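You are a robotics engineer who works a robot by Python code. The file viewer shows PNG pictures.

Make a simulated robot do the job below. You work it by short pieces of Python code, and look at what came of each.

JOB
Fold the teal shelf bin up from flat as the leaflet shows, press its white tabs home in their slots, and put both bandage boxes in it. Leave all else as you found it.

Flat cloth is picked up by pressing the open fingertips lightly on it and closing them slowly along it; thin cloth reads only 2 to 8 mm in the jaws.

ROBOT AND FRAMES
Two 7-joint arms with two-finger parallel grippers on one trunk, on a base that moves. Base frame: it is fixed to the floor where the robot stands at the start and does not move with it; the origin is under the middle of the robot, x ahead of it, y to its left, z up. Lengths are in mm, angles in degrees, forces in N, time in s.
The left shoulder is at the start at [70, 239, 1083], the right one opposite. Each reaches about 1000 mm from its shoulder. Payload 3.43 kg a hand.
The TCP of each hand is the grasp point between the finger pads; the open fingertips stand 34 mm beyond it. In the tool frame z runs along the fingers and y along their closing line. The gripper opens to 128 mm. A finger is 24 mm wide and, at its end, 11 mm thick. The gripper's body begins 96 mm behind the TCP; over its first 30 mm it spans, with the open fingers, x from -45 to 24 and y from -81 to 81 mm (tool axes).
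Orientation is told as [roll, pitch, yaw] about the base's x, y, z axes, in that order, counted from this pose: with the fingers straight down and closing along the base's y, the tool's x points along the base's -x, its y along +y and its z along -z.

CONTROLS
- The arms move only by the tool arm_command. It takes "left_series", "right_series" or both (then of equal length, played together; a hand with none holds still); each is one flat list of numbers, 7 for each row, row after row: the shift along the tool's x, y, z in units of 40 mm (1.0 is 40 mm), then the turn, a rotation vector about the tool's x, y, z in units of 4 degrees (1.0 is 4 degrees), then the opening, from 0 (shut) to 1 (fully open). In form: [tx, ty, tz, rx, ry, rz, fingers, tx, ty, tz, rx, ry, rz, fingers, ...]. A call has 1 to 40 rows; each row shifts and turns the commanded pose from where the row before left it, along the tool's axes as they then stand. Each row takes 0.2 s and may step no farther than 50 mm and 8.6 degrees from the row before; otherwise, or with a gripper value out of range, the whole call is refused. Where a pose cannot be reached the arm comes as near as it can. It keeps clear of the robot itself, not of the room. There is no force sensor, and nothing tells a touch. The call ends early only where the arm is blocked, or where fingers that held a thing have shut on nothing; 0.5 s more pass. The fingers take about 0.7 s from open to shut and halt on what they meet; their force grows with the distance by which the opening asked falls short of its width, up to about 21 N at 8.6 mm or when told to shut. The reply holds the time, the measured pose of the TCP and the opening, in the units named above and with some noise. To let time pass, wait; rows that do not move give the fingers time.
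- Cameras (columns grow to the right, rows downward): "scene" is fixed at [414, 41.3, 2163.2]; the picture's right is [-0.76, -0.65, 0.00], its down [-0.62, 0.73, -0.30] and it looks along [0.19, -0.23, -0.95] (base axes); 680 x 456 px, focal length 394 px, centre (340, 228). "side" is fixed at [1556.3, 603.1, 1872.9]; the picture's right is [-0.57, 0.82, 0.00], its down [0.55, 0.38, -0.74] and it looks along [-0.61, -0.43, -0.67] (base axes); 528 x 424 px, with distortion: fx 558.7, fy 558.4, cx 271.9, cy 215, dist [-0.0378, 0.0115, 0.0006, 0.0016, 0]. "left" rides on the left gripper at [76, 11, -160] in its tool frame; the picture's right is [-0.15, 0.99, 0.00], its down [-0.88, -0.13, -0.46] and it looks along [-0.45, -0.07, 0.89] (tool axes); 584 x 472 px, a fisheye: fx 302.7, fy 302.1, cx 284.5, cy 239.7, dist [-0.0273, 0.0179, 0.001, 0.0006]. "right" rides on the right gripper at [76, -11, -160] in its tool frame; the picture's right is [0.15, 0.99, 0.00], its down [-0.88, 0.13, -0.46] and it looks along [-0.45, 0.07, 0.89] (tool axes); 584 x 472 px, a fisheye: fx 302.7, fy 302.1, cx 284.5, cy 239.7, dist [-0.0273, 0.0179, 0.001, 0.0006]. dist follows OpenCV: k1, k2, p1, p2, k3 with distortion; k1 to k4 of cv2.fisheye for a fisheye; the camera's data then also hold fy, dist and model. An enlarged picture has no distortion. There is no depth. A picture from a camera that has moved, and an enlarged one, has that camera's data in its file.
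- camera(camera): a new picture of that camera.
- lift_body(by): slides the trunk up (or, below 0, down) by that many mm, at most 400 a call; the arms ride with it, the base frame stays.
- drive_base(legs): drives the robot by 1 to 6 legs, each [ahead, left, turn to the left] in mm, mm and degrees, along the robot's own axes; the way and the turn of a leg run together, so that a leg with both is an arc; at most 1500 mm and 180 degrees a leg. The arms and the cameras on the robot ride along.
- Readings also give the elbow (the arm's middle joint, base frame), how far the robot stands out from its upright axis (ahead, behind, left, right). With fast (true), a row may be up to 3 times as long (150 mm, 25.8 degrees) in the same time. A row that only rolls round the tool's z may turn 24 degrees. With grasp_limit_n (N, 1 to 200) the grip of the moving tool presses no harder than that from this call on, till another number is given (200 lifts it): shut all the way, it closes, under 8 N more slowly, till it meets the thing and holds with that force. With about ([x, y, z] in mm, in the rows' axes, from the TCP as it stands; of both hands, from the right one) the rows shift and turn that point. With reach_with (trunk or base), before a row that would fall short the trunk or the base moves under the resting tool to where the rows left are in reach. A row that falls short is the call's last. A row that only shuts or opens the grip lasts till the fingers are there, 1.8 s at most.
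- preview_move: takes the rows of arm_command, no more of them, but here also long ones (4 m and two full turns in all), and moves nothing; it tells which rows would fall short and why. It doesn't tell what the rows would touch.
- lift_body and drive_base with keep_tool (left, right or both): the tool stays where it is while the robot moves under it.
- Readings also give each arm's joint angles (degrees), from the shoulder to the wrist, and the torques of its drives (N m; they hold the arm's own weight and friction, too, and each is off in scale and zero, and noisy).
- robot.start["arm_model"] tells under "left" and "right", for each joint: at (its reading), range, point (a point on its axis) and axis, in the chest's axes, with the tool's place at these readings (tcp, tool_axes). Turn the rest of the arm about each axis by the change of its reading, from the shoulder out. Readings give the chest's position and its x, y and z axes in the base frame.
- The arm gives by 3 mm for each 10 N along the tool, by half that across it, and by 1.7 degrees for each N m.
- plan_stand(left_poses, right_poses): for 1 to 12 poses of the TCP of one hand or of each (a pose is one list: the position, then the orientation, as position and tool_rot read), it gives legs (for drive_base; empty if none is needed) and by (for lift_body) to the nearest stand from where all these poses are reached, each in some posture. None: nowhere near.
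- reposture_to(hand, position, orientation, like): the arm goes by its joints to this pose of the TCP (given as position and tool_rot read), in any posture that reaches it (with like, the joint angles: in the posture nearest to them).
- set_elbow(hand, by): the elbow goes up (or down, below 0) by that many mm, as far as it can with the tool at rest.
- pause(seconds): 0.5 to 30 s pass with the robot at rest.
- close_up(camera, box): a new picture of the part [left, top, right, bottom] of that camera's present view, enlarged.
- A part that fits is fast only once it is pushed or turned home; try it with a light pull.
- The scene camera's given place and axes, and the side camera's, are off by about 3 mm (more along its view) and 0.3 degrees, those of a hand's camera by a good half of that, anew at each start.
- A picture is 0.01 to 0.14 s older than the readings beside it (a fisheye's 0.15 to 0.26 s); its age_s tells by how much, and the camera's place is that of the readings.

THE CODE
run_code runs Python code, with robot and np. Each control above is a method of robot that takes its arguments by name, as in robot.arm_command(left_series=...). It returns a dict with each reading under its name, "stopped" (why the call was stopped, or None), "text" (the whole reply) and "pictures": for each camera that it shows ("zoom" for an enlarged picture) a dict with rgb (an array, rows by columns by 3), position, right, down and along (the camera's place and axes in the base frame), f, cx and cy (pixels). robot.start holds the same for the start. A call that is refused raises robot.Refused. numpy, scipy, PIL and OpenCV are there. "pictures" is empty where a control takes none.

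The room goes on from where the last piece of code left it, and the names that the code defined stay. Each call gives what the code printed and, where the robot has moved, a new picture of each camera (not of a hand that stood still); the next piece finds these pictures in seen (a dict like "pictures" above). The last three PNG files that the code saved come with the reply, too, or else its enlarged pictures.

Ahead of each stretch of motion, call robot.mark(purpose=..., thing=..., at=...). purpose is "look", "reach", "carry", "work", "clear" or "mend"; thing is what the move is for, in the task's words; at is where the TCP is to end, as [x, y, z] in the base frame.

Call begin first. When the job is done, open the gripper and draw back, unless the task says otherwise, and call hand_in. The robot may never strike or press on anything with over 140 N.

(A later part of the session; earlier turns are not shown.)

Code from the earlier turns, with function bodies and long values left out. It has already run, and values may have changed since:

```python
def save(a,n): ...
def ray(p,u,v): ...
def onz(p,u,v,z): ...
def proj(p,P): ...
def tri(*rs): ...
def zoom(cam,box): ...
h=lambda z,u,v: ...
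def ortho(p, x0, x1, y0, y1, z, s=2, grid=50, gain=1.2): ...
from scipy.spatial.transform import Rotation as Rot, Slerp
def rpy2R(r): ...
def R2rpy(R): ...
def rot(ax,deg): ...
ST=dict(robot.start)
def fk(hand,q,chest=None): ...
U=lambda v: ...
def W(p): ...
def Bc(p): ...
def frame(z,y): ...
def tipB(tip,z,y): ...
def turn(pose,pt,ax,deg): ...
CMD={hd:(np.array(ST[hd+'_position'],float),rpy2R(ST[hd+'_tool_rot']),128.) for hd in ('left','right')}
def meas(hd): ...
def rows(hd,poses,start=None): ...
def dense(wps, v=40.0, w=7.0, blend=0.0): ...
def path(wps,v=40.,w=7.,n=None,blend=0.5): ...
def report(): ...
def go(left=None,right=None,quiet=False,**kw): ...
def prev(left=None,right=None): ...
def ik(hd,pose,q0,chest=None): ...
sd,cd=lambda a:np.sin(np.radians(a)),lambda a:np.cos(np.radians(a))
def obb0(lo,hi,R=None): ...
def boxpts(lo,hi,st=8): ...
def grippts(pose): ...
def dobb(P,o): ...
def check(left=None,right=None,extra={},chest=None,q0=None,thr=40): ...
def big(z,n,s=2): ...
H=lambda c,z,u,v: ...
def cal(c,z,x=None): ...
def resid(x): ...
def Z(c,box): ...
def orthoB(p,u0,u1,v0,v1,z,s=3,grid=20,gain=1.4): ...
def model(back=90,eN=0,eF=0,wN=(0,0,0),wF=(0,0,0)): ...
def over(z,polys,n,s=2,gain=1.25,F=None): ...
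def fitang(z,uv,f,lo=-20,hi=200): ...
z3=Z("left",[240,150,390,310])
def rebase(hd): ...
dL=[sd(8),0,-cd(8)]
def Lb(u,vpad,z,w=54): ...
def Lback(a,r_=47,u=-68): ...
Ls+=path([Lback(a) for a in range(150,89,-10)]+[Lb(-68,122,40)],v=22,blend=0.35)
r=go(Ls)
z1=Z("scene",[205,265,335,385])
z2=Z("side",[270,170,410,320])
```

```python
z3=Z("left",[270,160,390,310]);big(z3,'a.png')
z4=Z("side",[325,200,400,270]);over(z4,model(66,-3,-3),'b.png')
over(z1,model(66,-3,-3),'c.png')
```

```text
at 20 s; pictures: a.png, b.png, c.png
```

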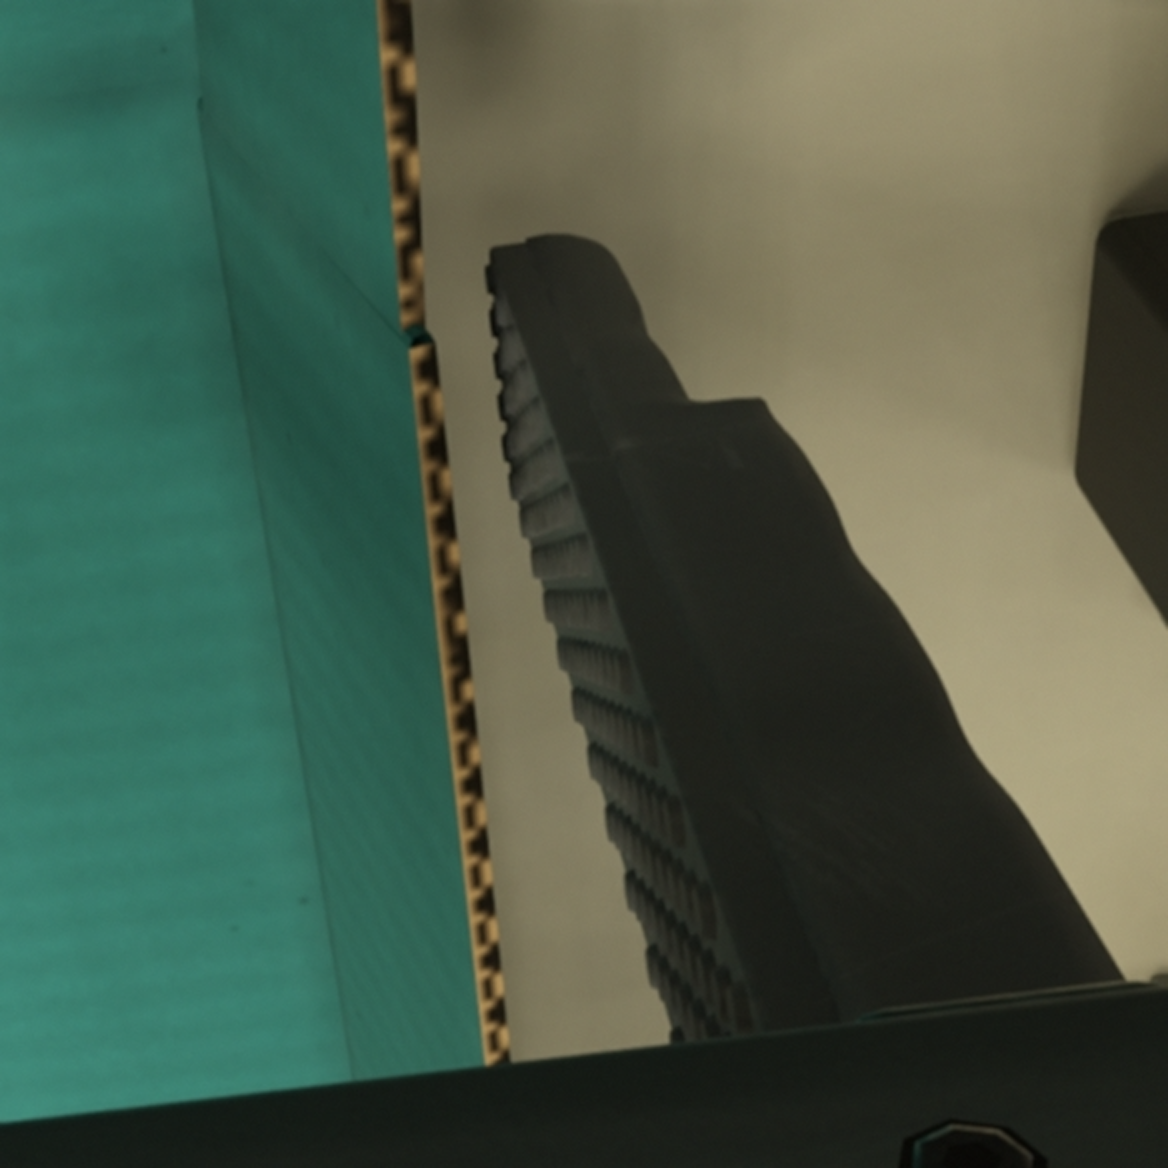

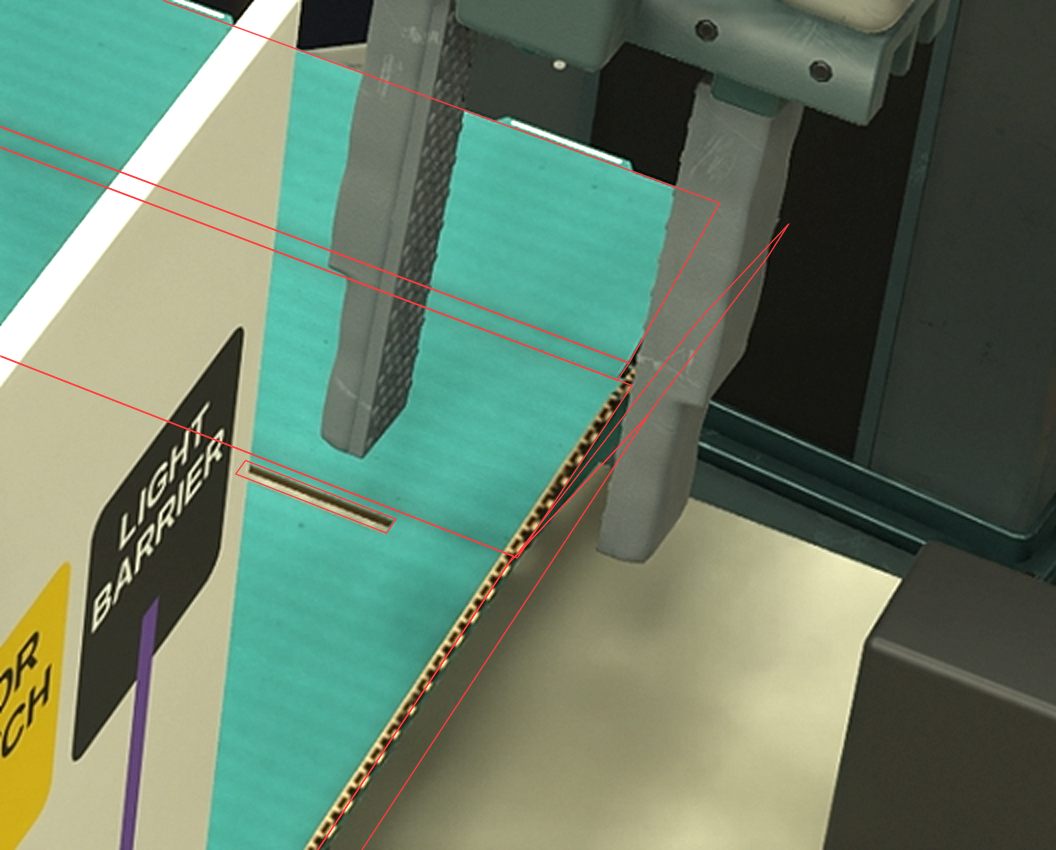

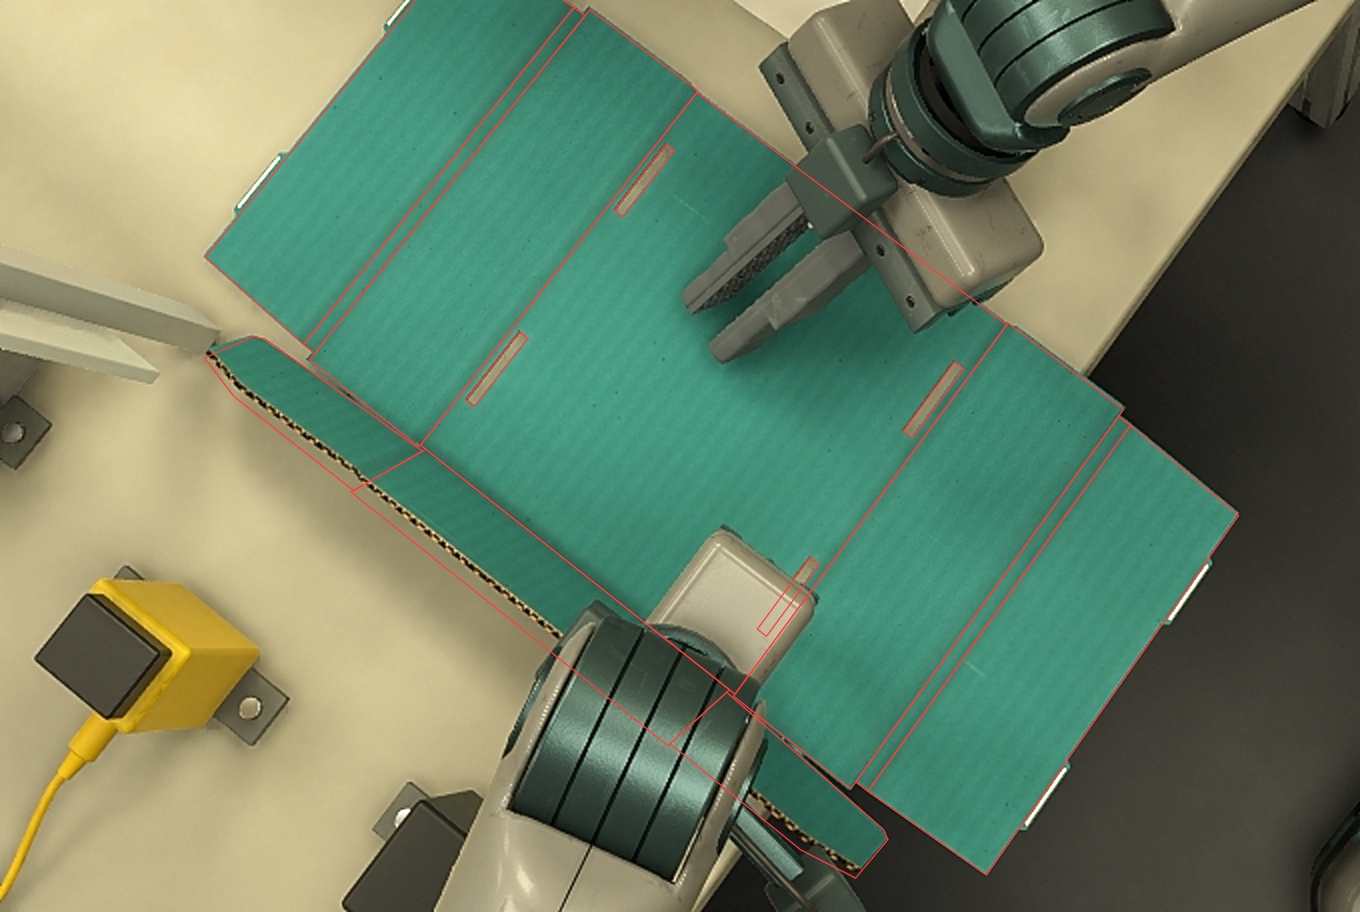

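```python
def earpose(s_,e,r_,hh,tilt,back=72,w=0):
    Qb=rot([1,0,0],back);hv=Qb[:,1];nb=Qb[:,2];o=np.array([85*s_,96,1.3])
    ed=np.array([s_*cd(e),0,0])+sd(e)*nb; no=np.array([s_*sd(e),0,0])-cd(e)*nb
    Rf=frame([sd(tilt),0,-cd(tilt)],[0,1,0])
    F=boxpts([-12,-10,-45],[12,10,0],3)@Rf.T
    tip=o+ed*r_+hv*hh
    Pp=F+tip-o;m=(Pp@hv<57)
    tip=tip+no*(1.3-(Pp[m]@no).min())
    return (*tipB(tip,Rf[:,2],Rf[:,1]),w)
def tipof(p): return Bc(p[0]+34*p[1][:,2])
arcN=[earpose(-1,e,62,np.interp(e,[0,90,155],[32,22,18]),8,np.interp(e,[-12,0,40,90,155],[72,72,77,73,69])) for e in list(range(-12,155,12))+[155]]
for p in arcN: print(tipof(p))
Ls=path([CMD['left'],(*tipB([-85,100,76],dL,[0,1,0]),54),(*tipB([-125,140,78],dL,[0,1,0]),10),(*tipB([-140,146,60],dL,[0,1,0]),0)]+arcN,v=24,blend=0.35)
check(Ls);prev(Ls)
for p in Ls[:9]: print(tipof(p),p[2])
```

```text
[-141.  139.   21.]
[-147.   124.8   25.6]
[-149.9  111.4   28.7]
[-149.8   97.    31.4]
[-146.7   82.5   33.3]
[-140.2   69.5   35.2]
[-130.5   58.5   37.2]
[-119.1   50.3   38.9]
[-105.6   44.8   40.1]
[-92.5  42.2  40.8]
[-80.5  41.9  41. ]
[-67.9  44.1  40.3]
[-55.4  49.   38.6]
[-43.9  56.6  35.8]
[-34.8  65.9  32.1]
{('left', 'grip', 'table'): (25.5, 7)}
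left n 17 q min [ 103.    35.1 -103.7  107.4   88.2  -84.7   74.9] max [ 109.8   51.4 -100.8  130.3   95.1  -80.6   90.4]
every row is in reach
[-71.   95.9  46.3] 53.99999999999999
[-80.4  98.7  66. ] 53.85635437303217
[-93.5 108.5  76.3] 44.58412120106163
[-109.7  124.7   77.2] 26.77966101694915
[-125.7  139.3   75. ] 10.258342073822908
[-138.3  144.7   58.9] 1.1739841658057864
[-140.6  141.9   37. ] 0.0
[-143.7  132.6   23.8] 0.0
[-149.2  111.3   28.6] 0.0
at 20 s; pictures: scene, side
```

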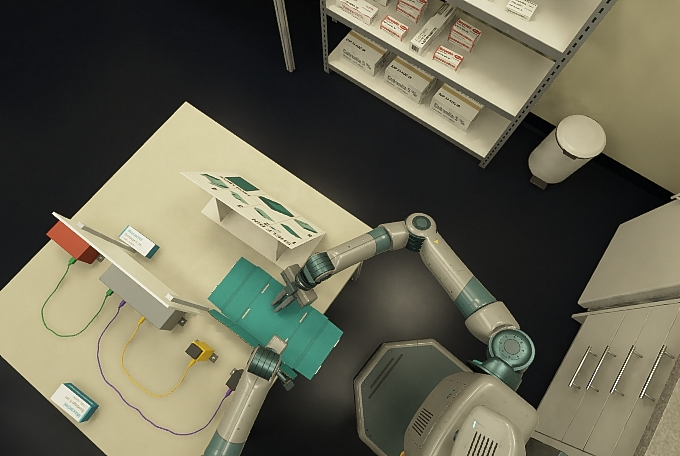

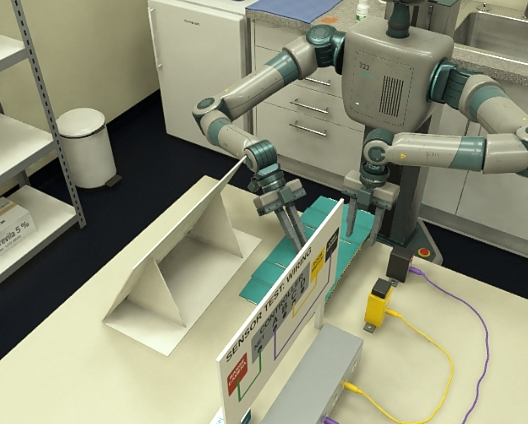

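```python
arcN=[earpose(-1,e,62,np.interp(e,[0,90,155],[32,16,12]),8,np.interp(e,[-12,0,40,90,155],[72,72,77,73,69])) for e in list(range(-12,155,12))+[155]]
Ls=path([CMD['left'],(*tipB([-82,100,78],dL,[0,1,0]),54),(*tipB([-125,140,80],dL,[0,1,0]),10),(*tipB([-140,146,60],dL,[0,1,0]),0)]+arcN,v=24,blend=0.35)
robot.mark(purpose="work",thing="teal shelf bin: fold the near ear in",at=[float(x) for x in Ls[-1][0]])
r=go(Ls)
z1=Z("left",[150,60,450,320]);z2=Z("side",[270,170,410,320])
over(z1,model(69,155,-4),'a.png');over(z2,model(69,155,-4),'b.png')
```

```text
left pos [609.3 164.7 878.9] rpy [0.0, -8.2, 4.3] w 0.0 | err [ 2.1 -0.4 -2.7] [ 0.  -0.2 -0.1] | tipB [-32.7  63.2  23.8]
   q [102.7, 36.0, -102.6, 107.9, 90.1, -80.0, 75.9] tau [25.46, -0.68, 5.26, -0.95, -0.37, 0.29, -0.03] elbow [428.0, 465.6, 1157.0]
right pos [662.   60.5 855.5] rpy [-0.4, -43.9, 72.4] w 13.7 | err [-1.2 -1.3  8.2] [ 0.8 -0.5 -0.3] | tipB [ 16.1 -23.    9.6]
   q [71.0, 24.5, -70.5, 97.2, 76.9, -59.1, -5.0] tau [15.21, 1.73, 2.7, -0.02, -0.34, -1.59, 0.04] elbow [453.8, -387.7, 960.8]
t 23.7 chest [4.8, -1.0, 1081.9] stopped None
at 24 s; pictures: scene, left, side, a.png, b.png
```

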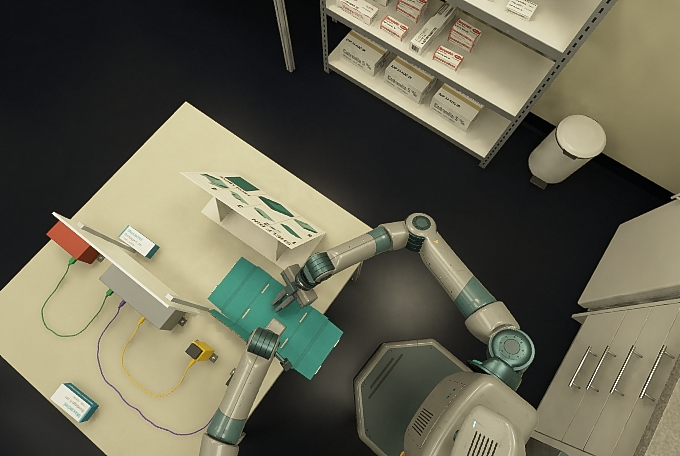

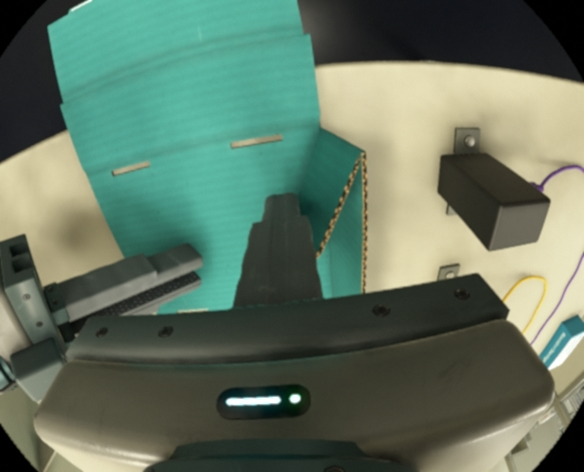

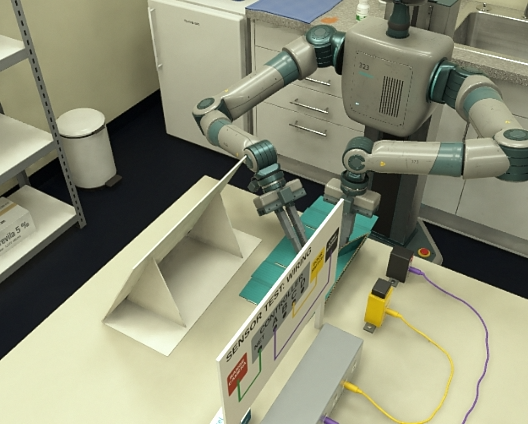

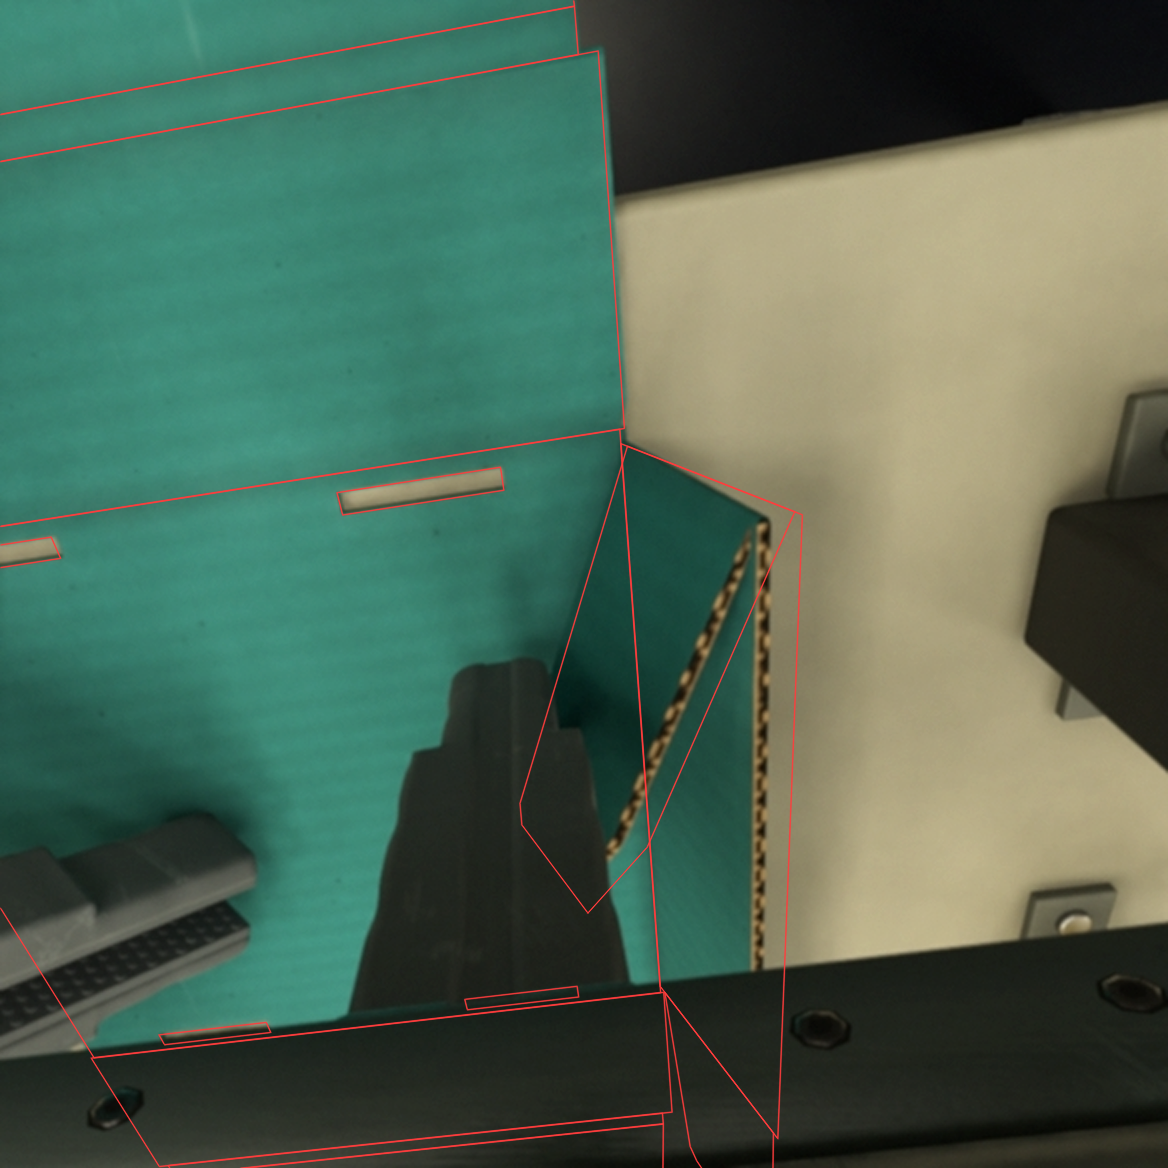

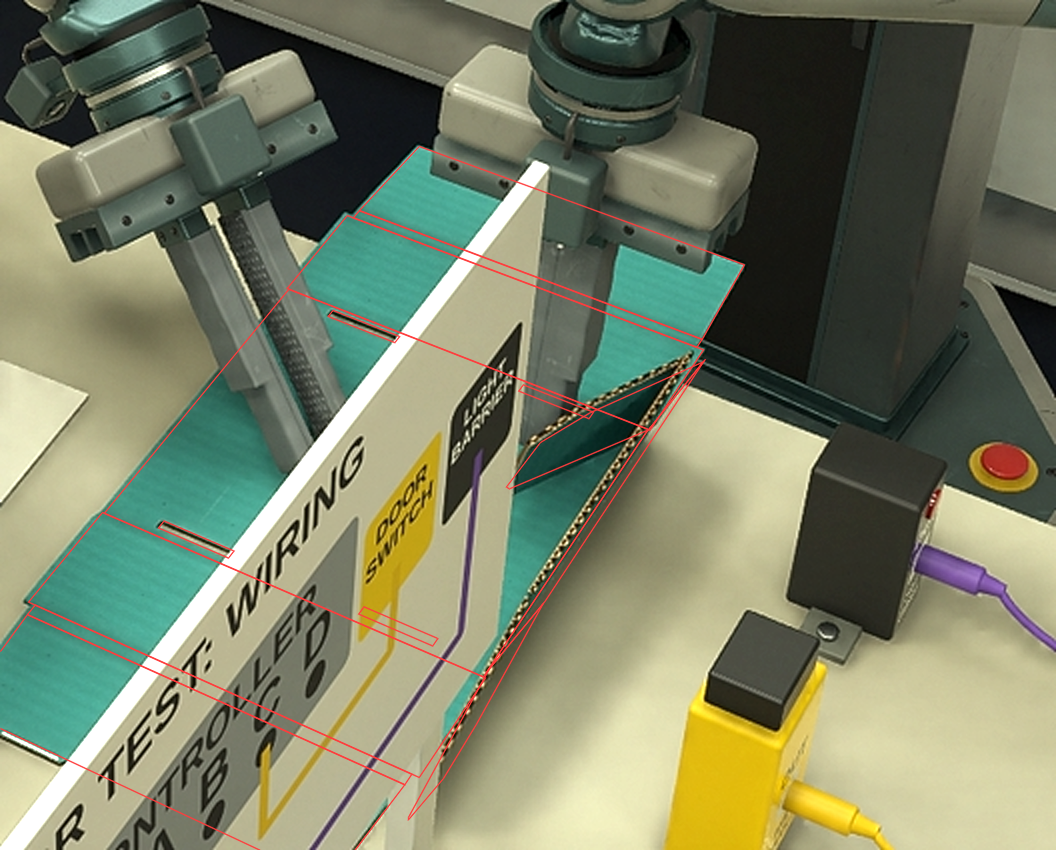

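```python
arcF=[earpose(1,e,np.interp(e,[0,60],[48,62]),np.interp(e,[0,90,155],[34,18,14]),np.interp(e,[20,120],[21,6]),np.interp(e,[-14,0,40,90,155],[72,72,77,73,70])) for e in list(range(-14,155,12))+[157]]
d21=[sd(21),0,-cd(21)]
Ls=path([CMD['left'],(*tipB([-55,48,45],dL,[0,1,0]),0),(*tipB([-72,48,70],dL,[0,1,0]),0),(*tipB([-68,55,94],dL,[0,1,0]),0),(*tipB([100,142,88],d21,[0,1,0]),0),(*tipB([124,146,62],d21,[0,1,0]),0)]+arcF,v=27,blend=0.35)
check(Ls);r=robot.preview_move(left_series=rows('left',Ls));print(r['text'])
for p in Ls: print(tipof(p),p[2])
```

```text
{('left', 'grip', 'table'): (22.9, 13), ('left', 'grip', 'yellow'): (33.0, 11), ('left', 'grip', 'sign'): (15.9, 14), ('left', 'grip', 'post'): (35.2, 15)}
left n 22 q min [  98.9   25.1 -102.9   74.6   80.5  -84.5   53.7] max [108.5  40.  -99.4 112.4  96.4 -71.2  80.2]
every row is in reach
[-40.2  59.5  31.5] 0.0
[-56.3  49.1  47.8] 0.0
[-69.2  48.7  69. ] 0.0
[-65.7  55.5  90.4] 0.0
[-44.1  67.4  93. ] 0.0
[-19.7  80.   92.1] 0.0
[ 4.6 92.6 91.2] 0.0
[ 29.  105.2  90.3] 0.0
[ 52.8 117.5  89.5] 0.0
[ 77.2 130.2  88.7] 0.0
[100.4 141.2  84.9] 0.0
[118.4 144.8  67.3] 0.0
[125.4 140.8  43.9] 0.0
[130.3 130.   27.2] 0.0
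[142.9 108.4  29.1] 0.0
[146.5  83.3  31.4] 0.0
[135.9  59.6  34.3] 0.0
[113.2  45.   36.4] 0.0
[85.9 40.6 36.9] 0.0
[59.9 45.9 34.8] 0.0
[39.4 59.4 29.6] 0.0
[33.8 65.  27.5] 0
at 24 s; pictures: scene, side
```

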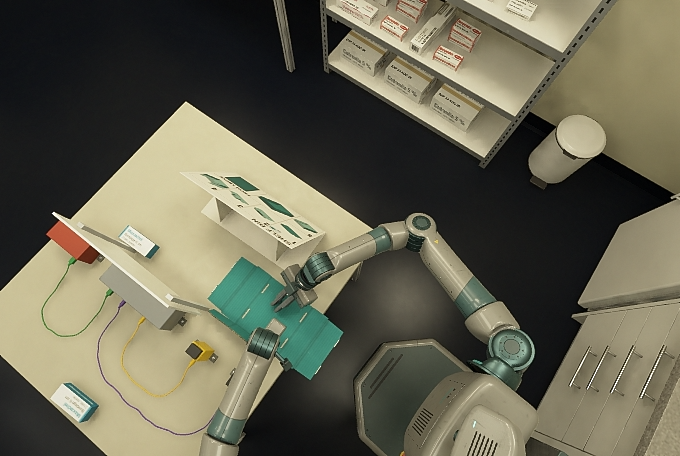

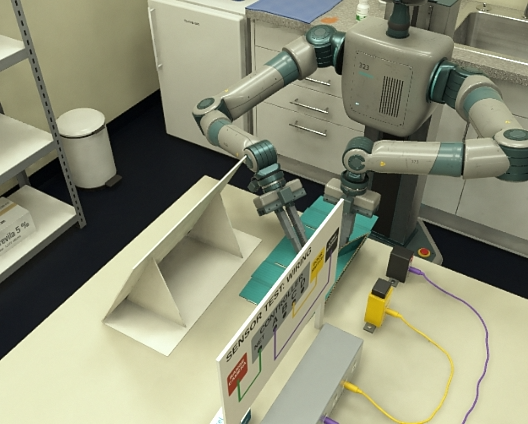

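```python
robot.mark(purpose="work",thing="teal shelf bin: fold the far ear in",at=[float(x) for x in Ls[-1][0]])
r=go(Ls)
z1=Z("left",[150,30,450,320]);z2=Z("side",[270,170,410,320])
over(z1,model(73,75,155),'a.png');over(z2,model(73,75,155),'b.png')
```

```text
left pos [676.3 169.1 883.4] rpy [-0.1, -6.2, 4.3] w 0.0 | err [-0.4 -2.6  0.7] [-0.1 -0.2 -0.1] | tipB [33.3 62.4 28.2]
   q [100.7, 31.8, -101.2, 91.9, 93.2, -81.3, 63.7] tau [27.2, 0.18, 5.22, -1.18, -0.04, 0.02, -0.01] elbow [446.8, 437.9, 1147.6]
right pos [662.   60.4 855.4] rpy [-0.3, -43.9, 72.3] w 13.7 | err [-1.2 -1.4  8.1] [ 0.8 -0.5 -0.3] | tipB [ 16.  -23.1   9.5]
   q [70.9, 24.5, -70.6, 97.2, 76.9, -59.0, -4.9] tau [16.35, 2.66, 2.23, -0.12, -0.28, -1.71, 0.04] elbow [453.8, -387.7, 960.8]
t 28.6 chest [5.1, -1.1, 1082.4] stopped None
at 29 s; pictures: scene, left, side, a.png, b.png
```

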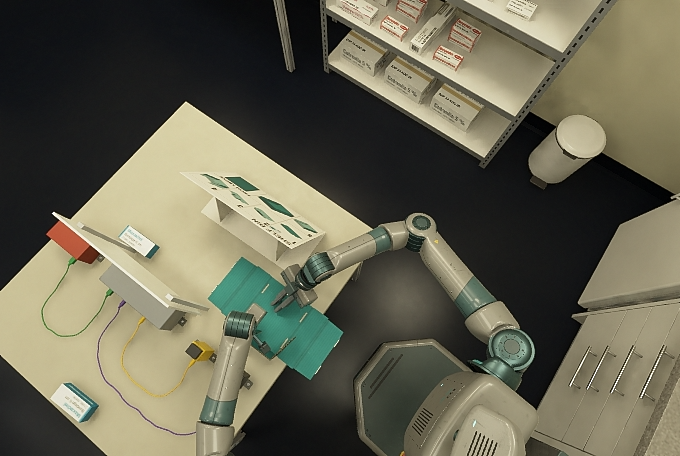

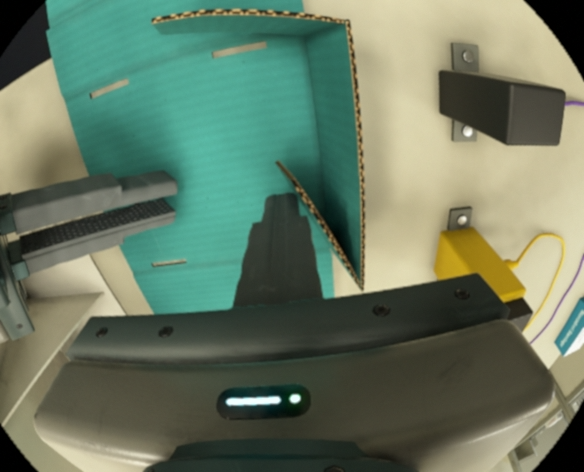

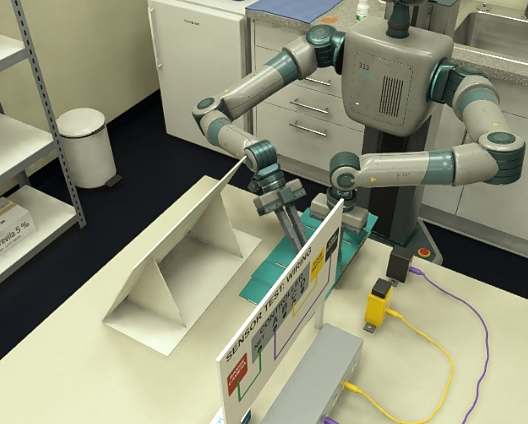

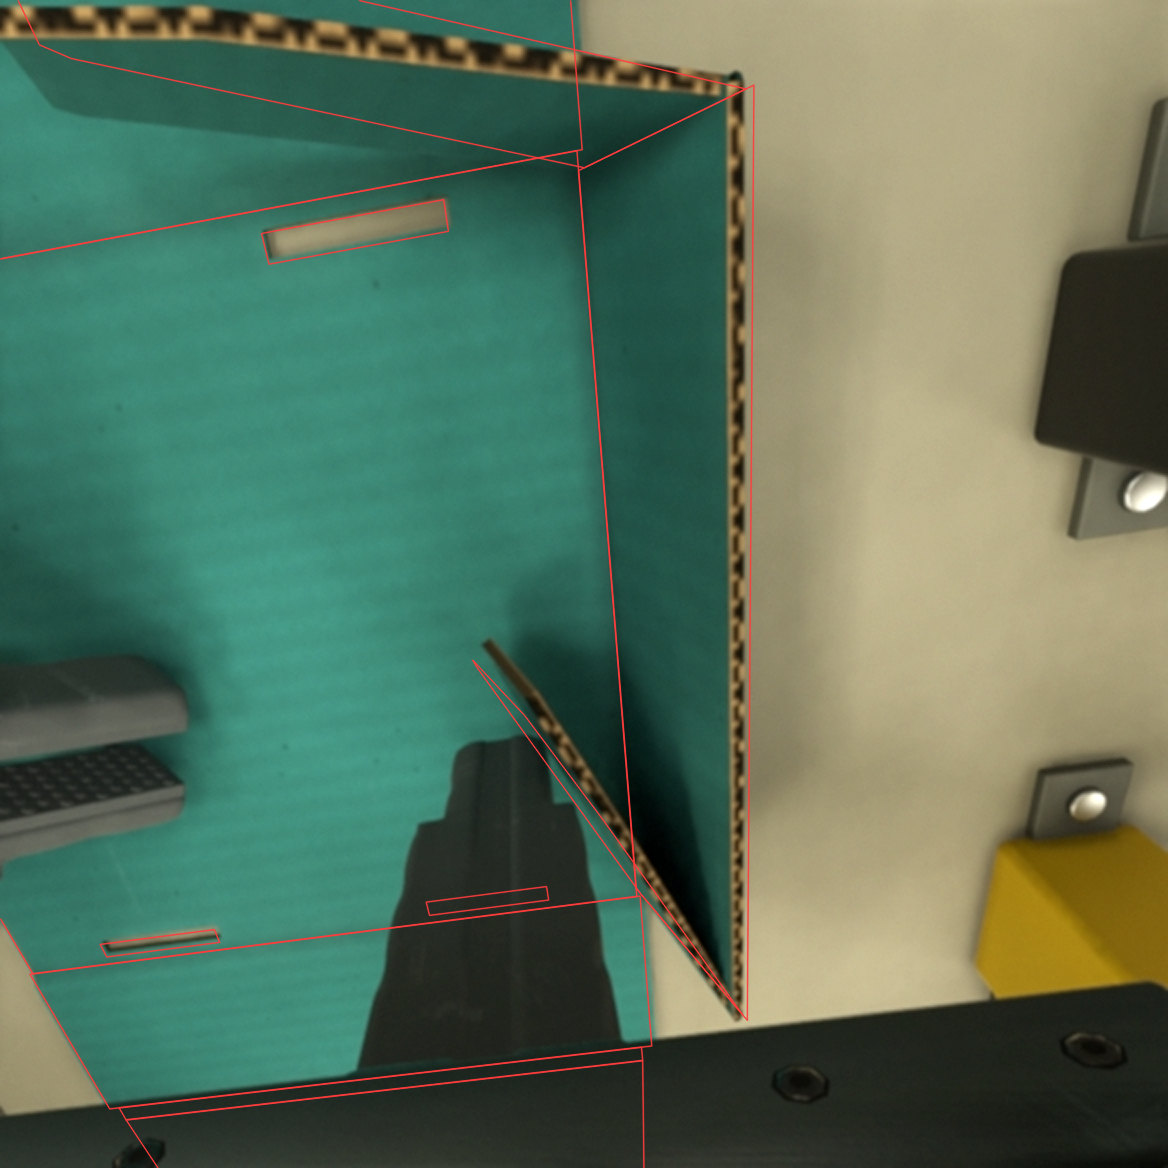

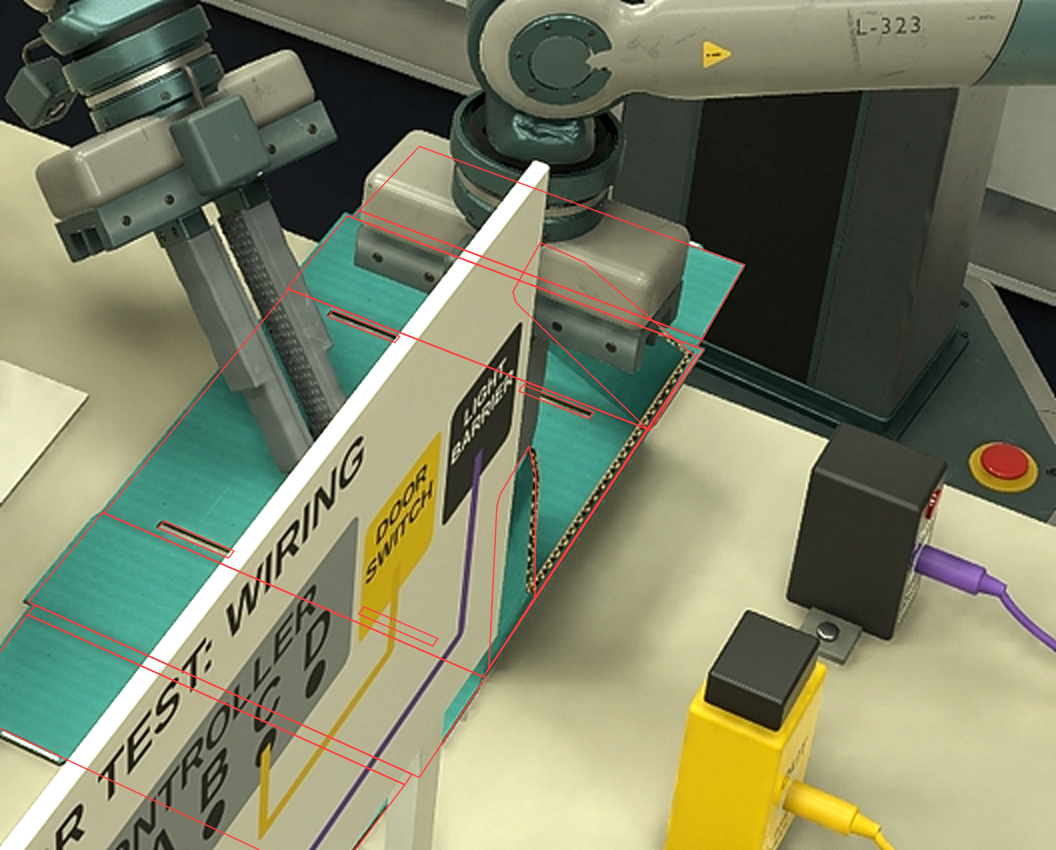

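```python
def wallpose(s_,s,z,t,g,v,lean=0,ysign=1):
    # (s,z): inner tip edge of the outer finger, s inward from the wall's crease; t: tilt (wrist outward)
    inw=np.array([-s_,0,0.]);up=np.array([0,0,1.])
    zt=inw*sd(t)-up*cd(t);cl=inw*cd(t)+up*sd(t)
    zt=zt*cd(lean)+np.array([0,1.,0])*sd(lean)
    tip=np.array([88.*s_,v,0])+inw*s+up*z+cl*g/2
    return (*tipB(tip,zt,cl*ysign),g)
def upper(s,z,t,g): return (s-(g+8)*cd(t),z-(g+8)*sd(t),t,g)
STA=[upper(-150,10,38,36),upper(-140,-25,38,36),upper(-112,-34,38,36),upper(-108,-5,40,36),upper(-97,22,43,36),upper(-79,47,47,36),upper(-59,68,51,36),upper(-34,81,54,36),upper(-9,85,55,36),(-15,48,54,36),(-2,49,50,36)]
STB=[(-2,49,50,36),(-2,49,35,36),(-2,48,18,36),(-2,46,0,36)]
STC=[(-2,46,0,36),(-2,34,0,34),(-2,20,0,28),(-2,10,0,22)]
vL=-10
LA=[wallpose(-1,*a,vL) for a in STA];LB=[wallpose(-1,*a,vL) for a in STB];LC=[wallpose(-1,*a,vL) for a in STC]
print(R2rpy(LA[0][1]),LA[0][1][:,0])
def between(a,b,s): return a@Rot.from_rotvec(Rot.from_matrix(a.T@b).as_rotvec()*s).as_matrix()
def tipR(tip,R,w): return (W(tip)-34*R[:,2],R,w)
Rc=CMD['left'][1]
Lrel=[CMD['left'],tipR([55,48,45],Rc,0),tipR([70,48,70],Rc,0),tipR([62,50,98],Rc,0)]
Ltr=[Lrel[-1],tipR([-100,35,112],between(Rc,LA[0][1],0.55),20),tipR([-225,5,75],between(Rc,LA[0][1],0.92),36)]+LA[:3]
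Rp2=tipB([28,-52,2.5],[sd(21)*cd(35),cd(21)*cd(35),-sd(35)],[-cd(21),sd(21),0])
Rs=path([CMD['right'],(CMD['right'][0]+[0,0,18],CMD['right'][1],14),(Rp2[0]+[0,0,18],Rp2[1],14),(*Rp2,14)],v=15)
G=Bc(grippts((Rp2[0]+[0,0,8],Rp2[1],14)))
d=np.hypot(np.maximum(np.hypot(G[:,0]+85,G[:,2]-66)-68,0),np.maximum(abs(G[:,1])-97,0));print('flap clearance',d.min())
for dz in (0,100,150,200,250):
    print(dz);ch=(np.array(ST['chest position'])+[0,0,dz],np.eye(3))
    check(path(Ltr)+path(LA[2:])+path(LB+LC),Rs,chest=ch)
r=robot.plan_stand(left_poses=[[*map(float,p[0]),*map(float,R2rpy(p[1]))] for p in LA[1:10:2]+LC[-1:]],right_poses=[[*map(float,Rp2[0]),*map(float,R2rpy(Rp2[1]))]]);print(r['text'])
```

```text
[ 38.    0.  -85.6] [-0.1  1.   0. ]
flap clearance 3.41029030906644
0
{('left', 'grip', 'table'): (10.0, 37), ('right', 'grip', 'table'): (-7.3, 37), ('right', 'grip', 'leaf'): (23.5, 4), ('right', 'arm', 'leaf'): (22.5, 37), ('right', 'grip', 'leafbase'): (35.5, 37), ('left', 'IK'): (np.float64(-0.06258601657626327), 23)}
left n 38 q min [ 103.6  -23.  -147.    82.7   41.2 -104.7  -23.4] max [142.3  31.  -94.9 144.  124.3 -33.4  91.9]
right n 7 q min [ 63.3  23.6 -71.1  95.4  77.5 -59.7 -18.8] max [ 71.4  29.5 -65.7  96.6  83.5 -48.8  -5.9]
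100
{('left', 'grip', 'table'): (10.0, 37), ('right', 'grip', 'table'): (-7.3, 37), ('right', 'grip', 'leaf'): (23.5, 4), ('right', 'arm', 'leaf'): (22.5, 37), ('right', 'grip', 'leafbase'): (35.5, 37), ('left', 'IK'): (np.float64(-0.011923596716831021), 22)}
left n 38 q min [  97.5  -23.  -147.    85.    34.   -91.7  -16.4] max [ 135.    30.5 -102.1  144.   113.8  -34.5   96.3]
right n 7 q min [ 56.3  23.  -74.1  89.6  73.1 -52.8 -28.1] max [ 63.6  28.4 -68.8  92.1  83.5 -41.8 -10.9]
150
{('left', 'grip', 'table'): (10.0, 37), ('right', 'grip', 'table'): (-7.3, 37), ('right', 'grip', 'leaf'): (23.5, 4), ('right', 'arm', 'leaf'): (22.5, 37), ('right', 'grip', 'leafbase'): (35.5, 37), ('left', 'IK'): (np.float64(-0.0491831072570987), 14)}
left n 38 q min [  88.5  -16.3 -147.    84.5   28.9  -99.   -13.1] max [ 118.1   29.8 -103.6  144.   108.7  -34.4   93.5]
right n 7 q min [ 53.   22.1 -75.4  85.   72.1 -49.  -34.4] max [ 60.   27.2 -69.9  88.4  85.3 -38.7 -14.4]
200
{('left', 'grip', 'table'): (10.0, 37), ('right', 'grip', 'table'): (-7.3, 37), ('right', 'grip', 'leaf'): (23.5, 4), ('right', 'arm', 'leaf'): (22.4, 6), ('right', 'grip', 'leafbase'): (35.5, 37)}
left n 38 q min [  77.5    1.5 -143.9   83.1   21.8 -103.7   -8.8] max [ 107.    28.9 -105.1  143.5   98.5  -43.    67.7]
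right n 7 q min [ 49.8  20.8 -76.6  79.2  72.  -45.2 -42.3] max [ 56.7  25.5 -70.4  83.7  88.5 -36.1 -18.8]
250
{('left', 'grip', 'table'): (10.0, 37), ('right', 'grip', 'table'): (-7.3, 37), ('right', 'grip', 'leaf'): (23.5, 4), ('right', 'arm', 'leaf'): (22.4, 6), ('right', 'grip', 'leafbase'): (35.5, 37)}
left n 38 q min [  72.7    1.6 -146.4   80.6   17.8 -101.9   -8.3] max [ 102.6   27.8 -106.5  138.3   96.9  -38.    67.1]
right n 7 q min [ 46.5  19.  -77.5  72.1  73.4 -41.3 -52.1] max [ 53.6  23.1 -69.8  77.9  93.1 -34.6 -24.3]
legs: [[0.0, 75.0, 0.0]]
by: 0.0
at 29 s; pictures: scene, side
```

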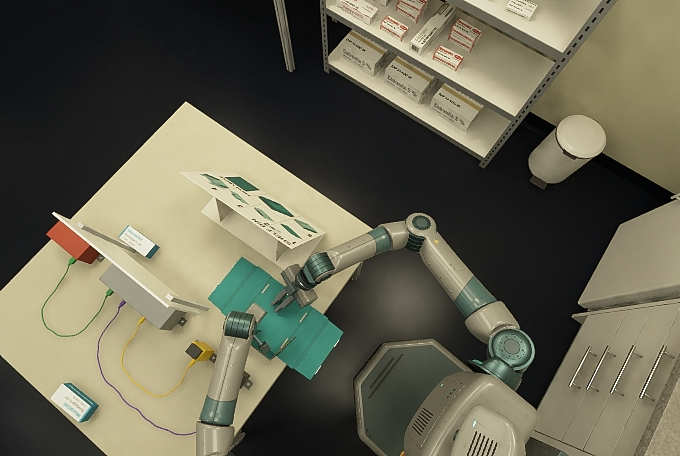

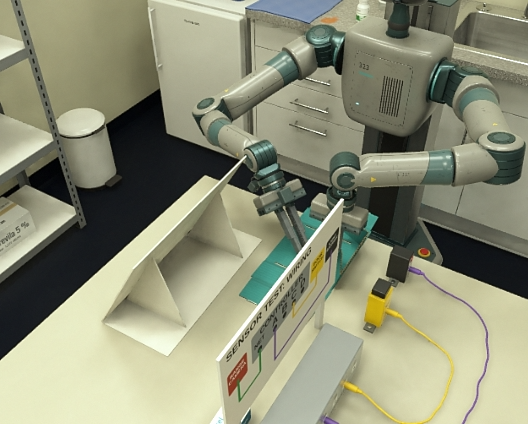

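```python
def Lpin(u,vpad,zin,g=90):
    zt=np.array([0,sd(3),-cd(3)]);cl=np.array([0,cd(3),sd(3)])
    tip=np.array([u,vpad,zin+g*sd(3)])-cl*g/2
    return (*tipB(tip,zt,cl),g)
LP=Lpin(38,102.5,-5.5)
Ls=path([CMD['left'],tipR([55,48,45],Rc,0),tipR([68,48,70],Rc,0),tipR([60,54,96],Rc,0),Lpin(45,120,92),Lpin(40,125,80),Lpin(38,124,40),Lpin(38,103,12)],v=22,blend=0.35)+[Lpin(38,102.5,z) for z in (5,0,-3.5,-5.5)]
q=check(Ls)
for p in Ls: print(tipof(p),round(p[2]))
vR=-25
RA=[wallpose(-1,*a,vR,8,-1) for a in STA];RB=[wallpose(-1,*a,vR,8,-1) for a in STB];RC=[wallpose(-1,*a,vR,8,-1) for a in STC]
Rr=CMD['right'][1]
Rtr=[CMD['right'],tipR([8,-30,35],Rr,14),tipR([-100,-50,60],between(Rr,RA[0][1],0.5),25),tipR([-225,-32,50],between(Rr,RA[0][1],0.92),36)]+RA[:3]
Rs=path(Rtr)+path(RA[2:])+path(RB+RC)
check([LP],Rs,q0=q)
r=robot.preview_move(right_series=rows('right',Rs));print(r['text'])
```

```text
{('left', 'grip', 'table'): (-6.1, 15), 'gg': (17.3, 14)}
left n 16 q min [  97.7   26.9 -102.5   79.9   93.9  -91.7   55.2] max [104.8  31.2 -99.   89.8 101.3 -81.7  62.3]
[38.3 61.5 31.2] 0
[51.7 51.1 42.7] 0
[62.5 48.  59.5] 0
[65.1 50.1 79.1] 0
[58.9 55.8 94.5] 9
[52.4 64.7 95.1] 46
[45.7 73.8 93.1] 82
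[40.1 79.6 77.4] 90
[38.7 79.4 56. ] 90
[38.  74.3 36.5] 90
[38.  62.2 19.8] 90
[38.  58.1 14.4] 90
[38.  57.6  7.4] 90
[38.  57.6  2.4] 90
[38.  57.6 -1.1] 90
[38.  57.6 -3.1] 90
{('left', 'grip', 'table'): (-6.1, 0), ('right', 'grip', 'table'): (-1.4, 0), ('right', 'arm', 'leaf'): (25.9, 0), 'gg': (18.3, 30), 'ag': (33.7, 30), ('right', 'IK'): (np.float64(-0.01126410464017825), 10)}
left n 1 q min [  97.7   26.9 -102.5   82.4   96.6  -84.7   58.8] max [  97.7   26.9 -102.5   82.4   96.6  -84.7   58.8]
right n 33 q min [  71.1    1.1 -102.1   92.3   33.6 -115.   -12.8] max [ 92.1  26.6 -70.6 144.   90.7 -59.6  37.1]
right hand would fall short: row 10, 11 (row 10: joint 4 at its end (1 is at the shoulder); short by 12.0 mm and 1.0 degrees; another posture of the arm reaches the last pose; with reach_with the robot looks for a place from which the rows are in reach)
at 29 s; pictures: scene, side
```

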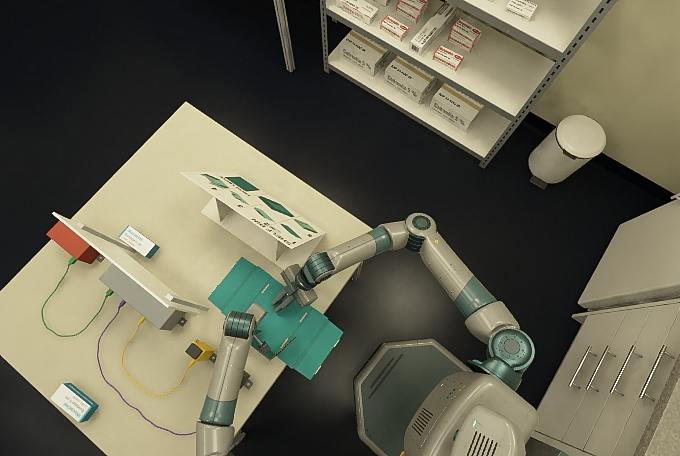

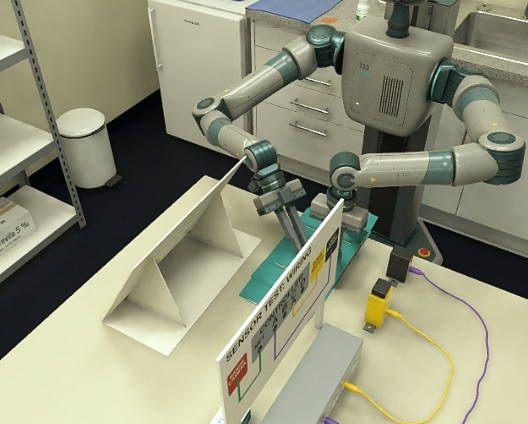

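```python
rebase('left')
G_=80
Ls=path([CMD['left'],tipR([55,48,45],Rc,0),tipR([68,48,70],Rc,0),tipR([60,54,96],Rc,0),Lpin(45,118,92,G_),Lpin(40,126,84,G_),Lpin(38,125,40,G_),Lpin(38,105,12,G_)],v=20,blend=0.35)+[Lpin(38,104,z,G_) for z in (5,0,-3,-4.5)]
check(Ls)
robot.mark(purpose="work",thing="teal shelf bin: hold the back wall upright and pin the floor",at=[float(x) for x in Ls[-1][0]])
r=go(Ls)
z1=Z("left",[80,0,450,320]);z2=Z("side",[270,170,410,320])
over(z1,model(87,81,81),'a.png');over(z2,model(87,81,81),'b.png')
```

```text
{('left', 'grip', 'table'): (-5.1, 16), 'gg': (26.7, 15)}
left n 17 q min [  97.8   27.4 -102.5   80.2   93.7  -91.7   55.1] max [104.8  31.2 -99.1  90.1 101.2 -81.6  62.7]
left pos [684.7 172.1 857.7] rpy [2.3, 0.1, 4.4] w 78.7 | err [0.  2.5 4.8] [-0.7  0.   0. ] | tipB [38.1 66.2  2.3]
   q [98.2, 28.1, -101.9, 83.1, 96.9, -85.0, 58.3] tau [19.53, -2.87, 2.34, -1.1, -0.31, 1.09, -0.08] elbow [459.8, 413.1, 1133.2]
right pos [661.9  60.5 855.5] rpy [-0.6, -43.7, 72.4] w 13.7 | err [-1.3 -1.3  8.2] [ 0.5 -0.6 -0.4] | tipB [ 16.  -23.1   9.5]
   q [71.0, 24.5, -70.6, 97.0, 76.9, -59.0, -5.0] tau [16.4, 0.38, 2.62, 1.58, 0.29, -1.43, 0.06] elbow [450.2, -387.6, 960.6]
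t 32.5 chest [2.8, -0.4, 1083.8] stopped None
at 32 s; pictures: scene, left, side, a.png, b.png
```

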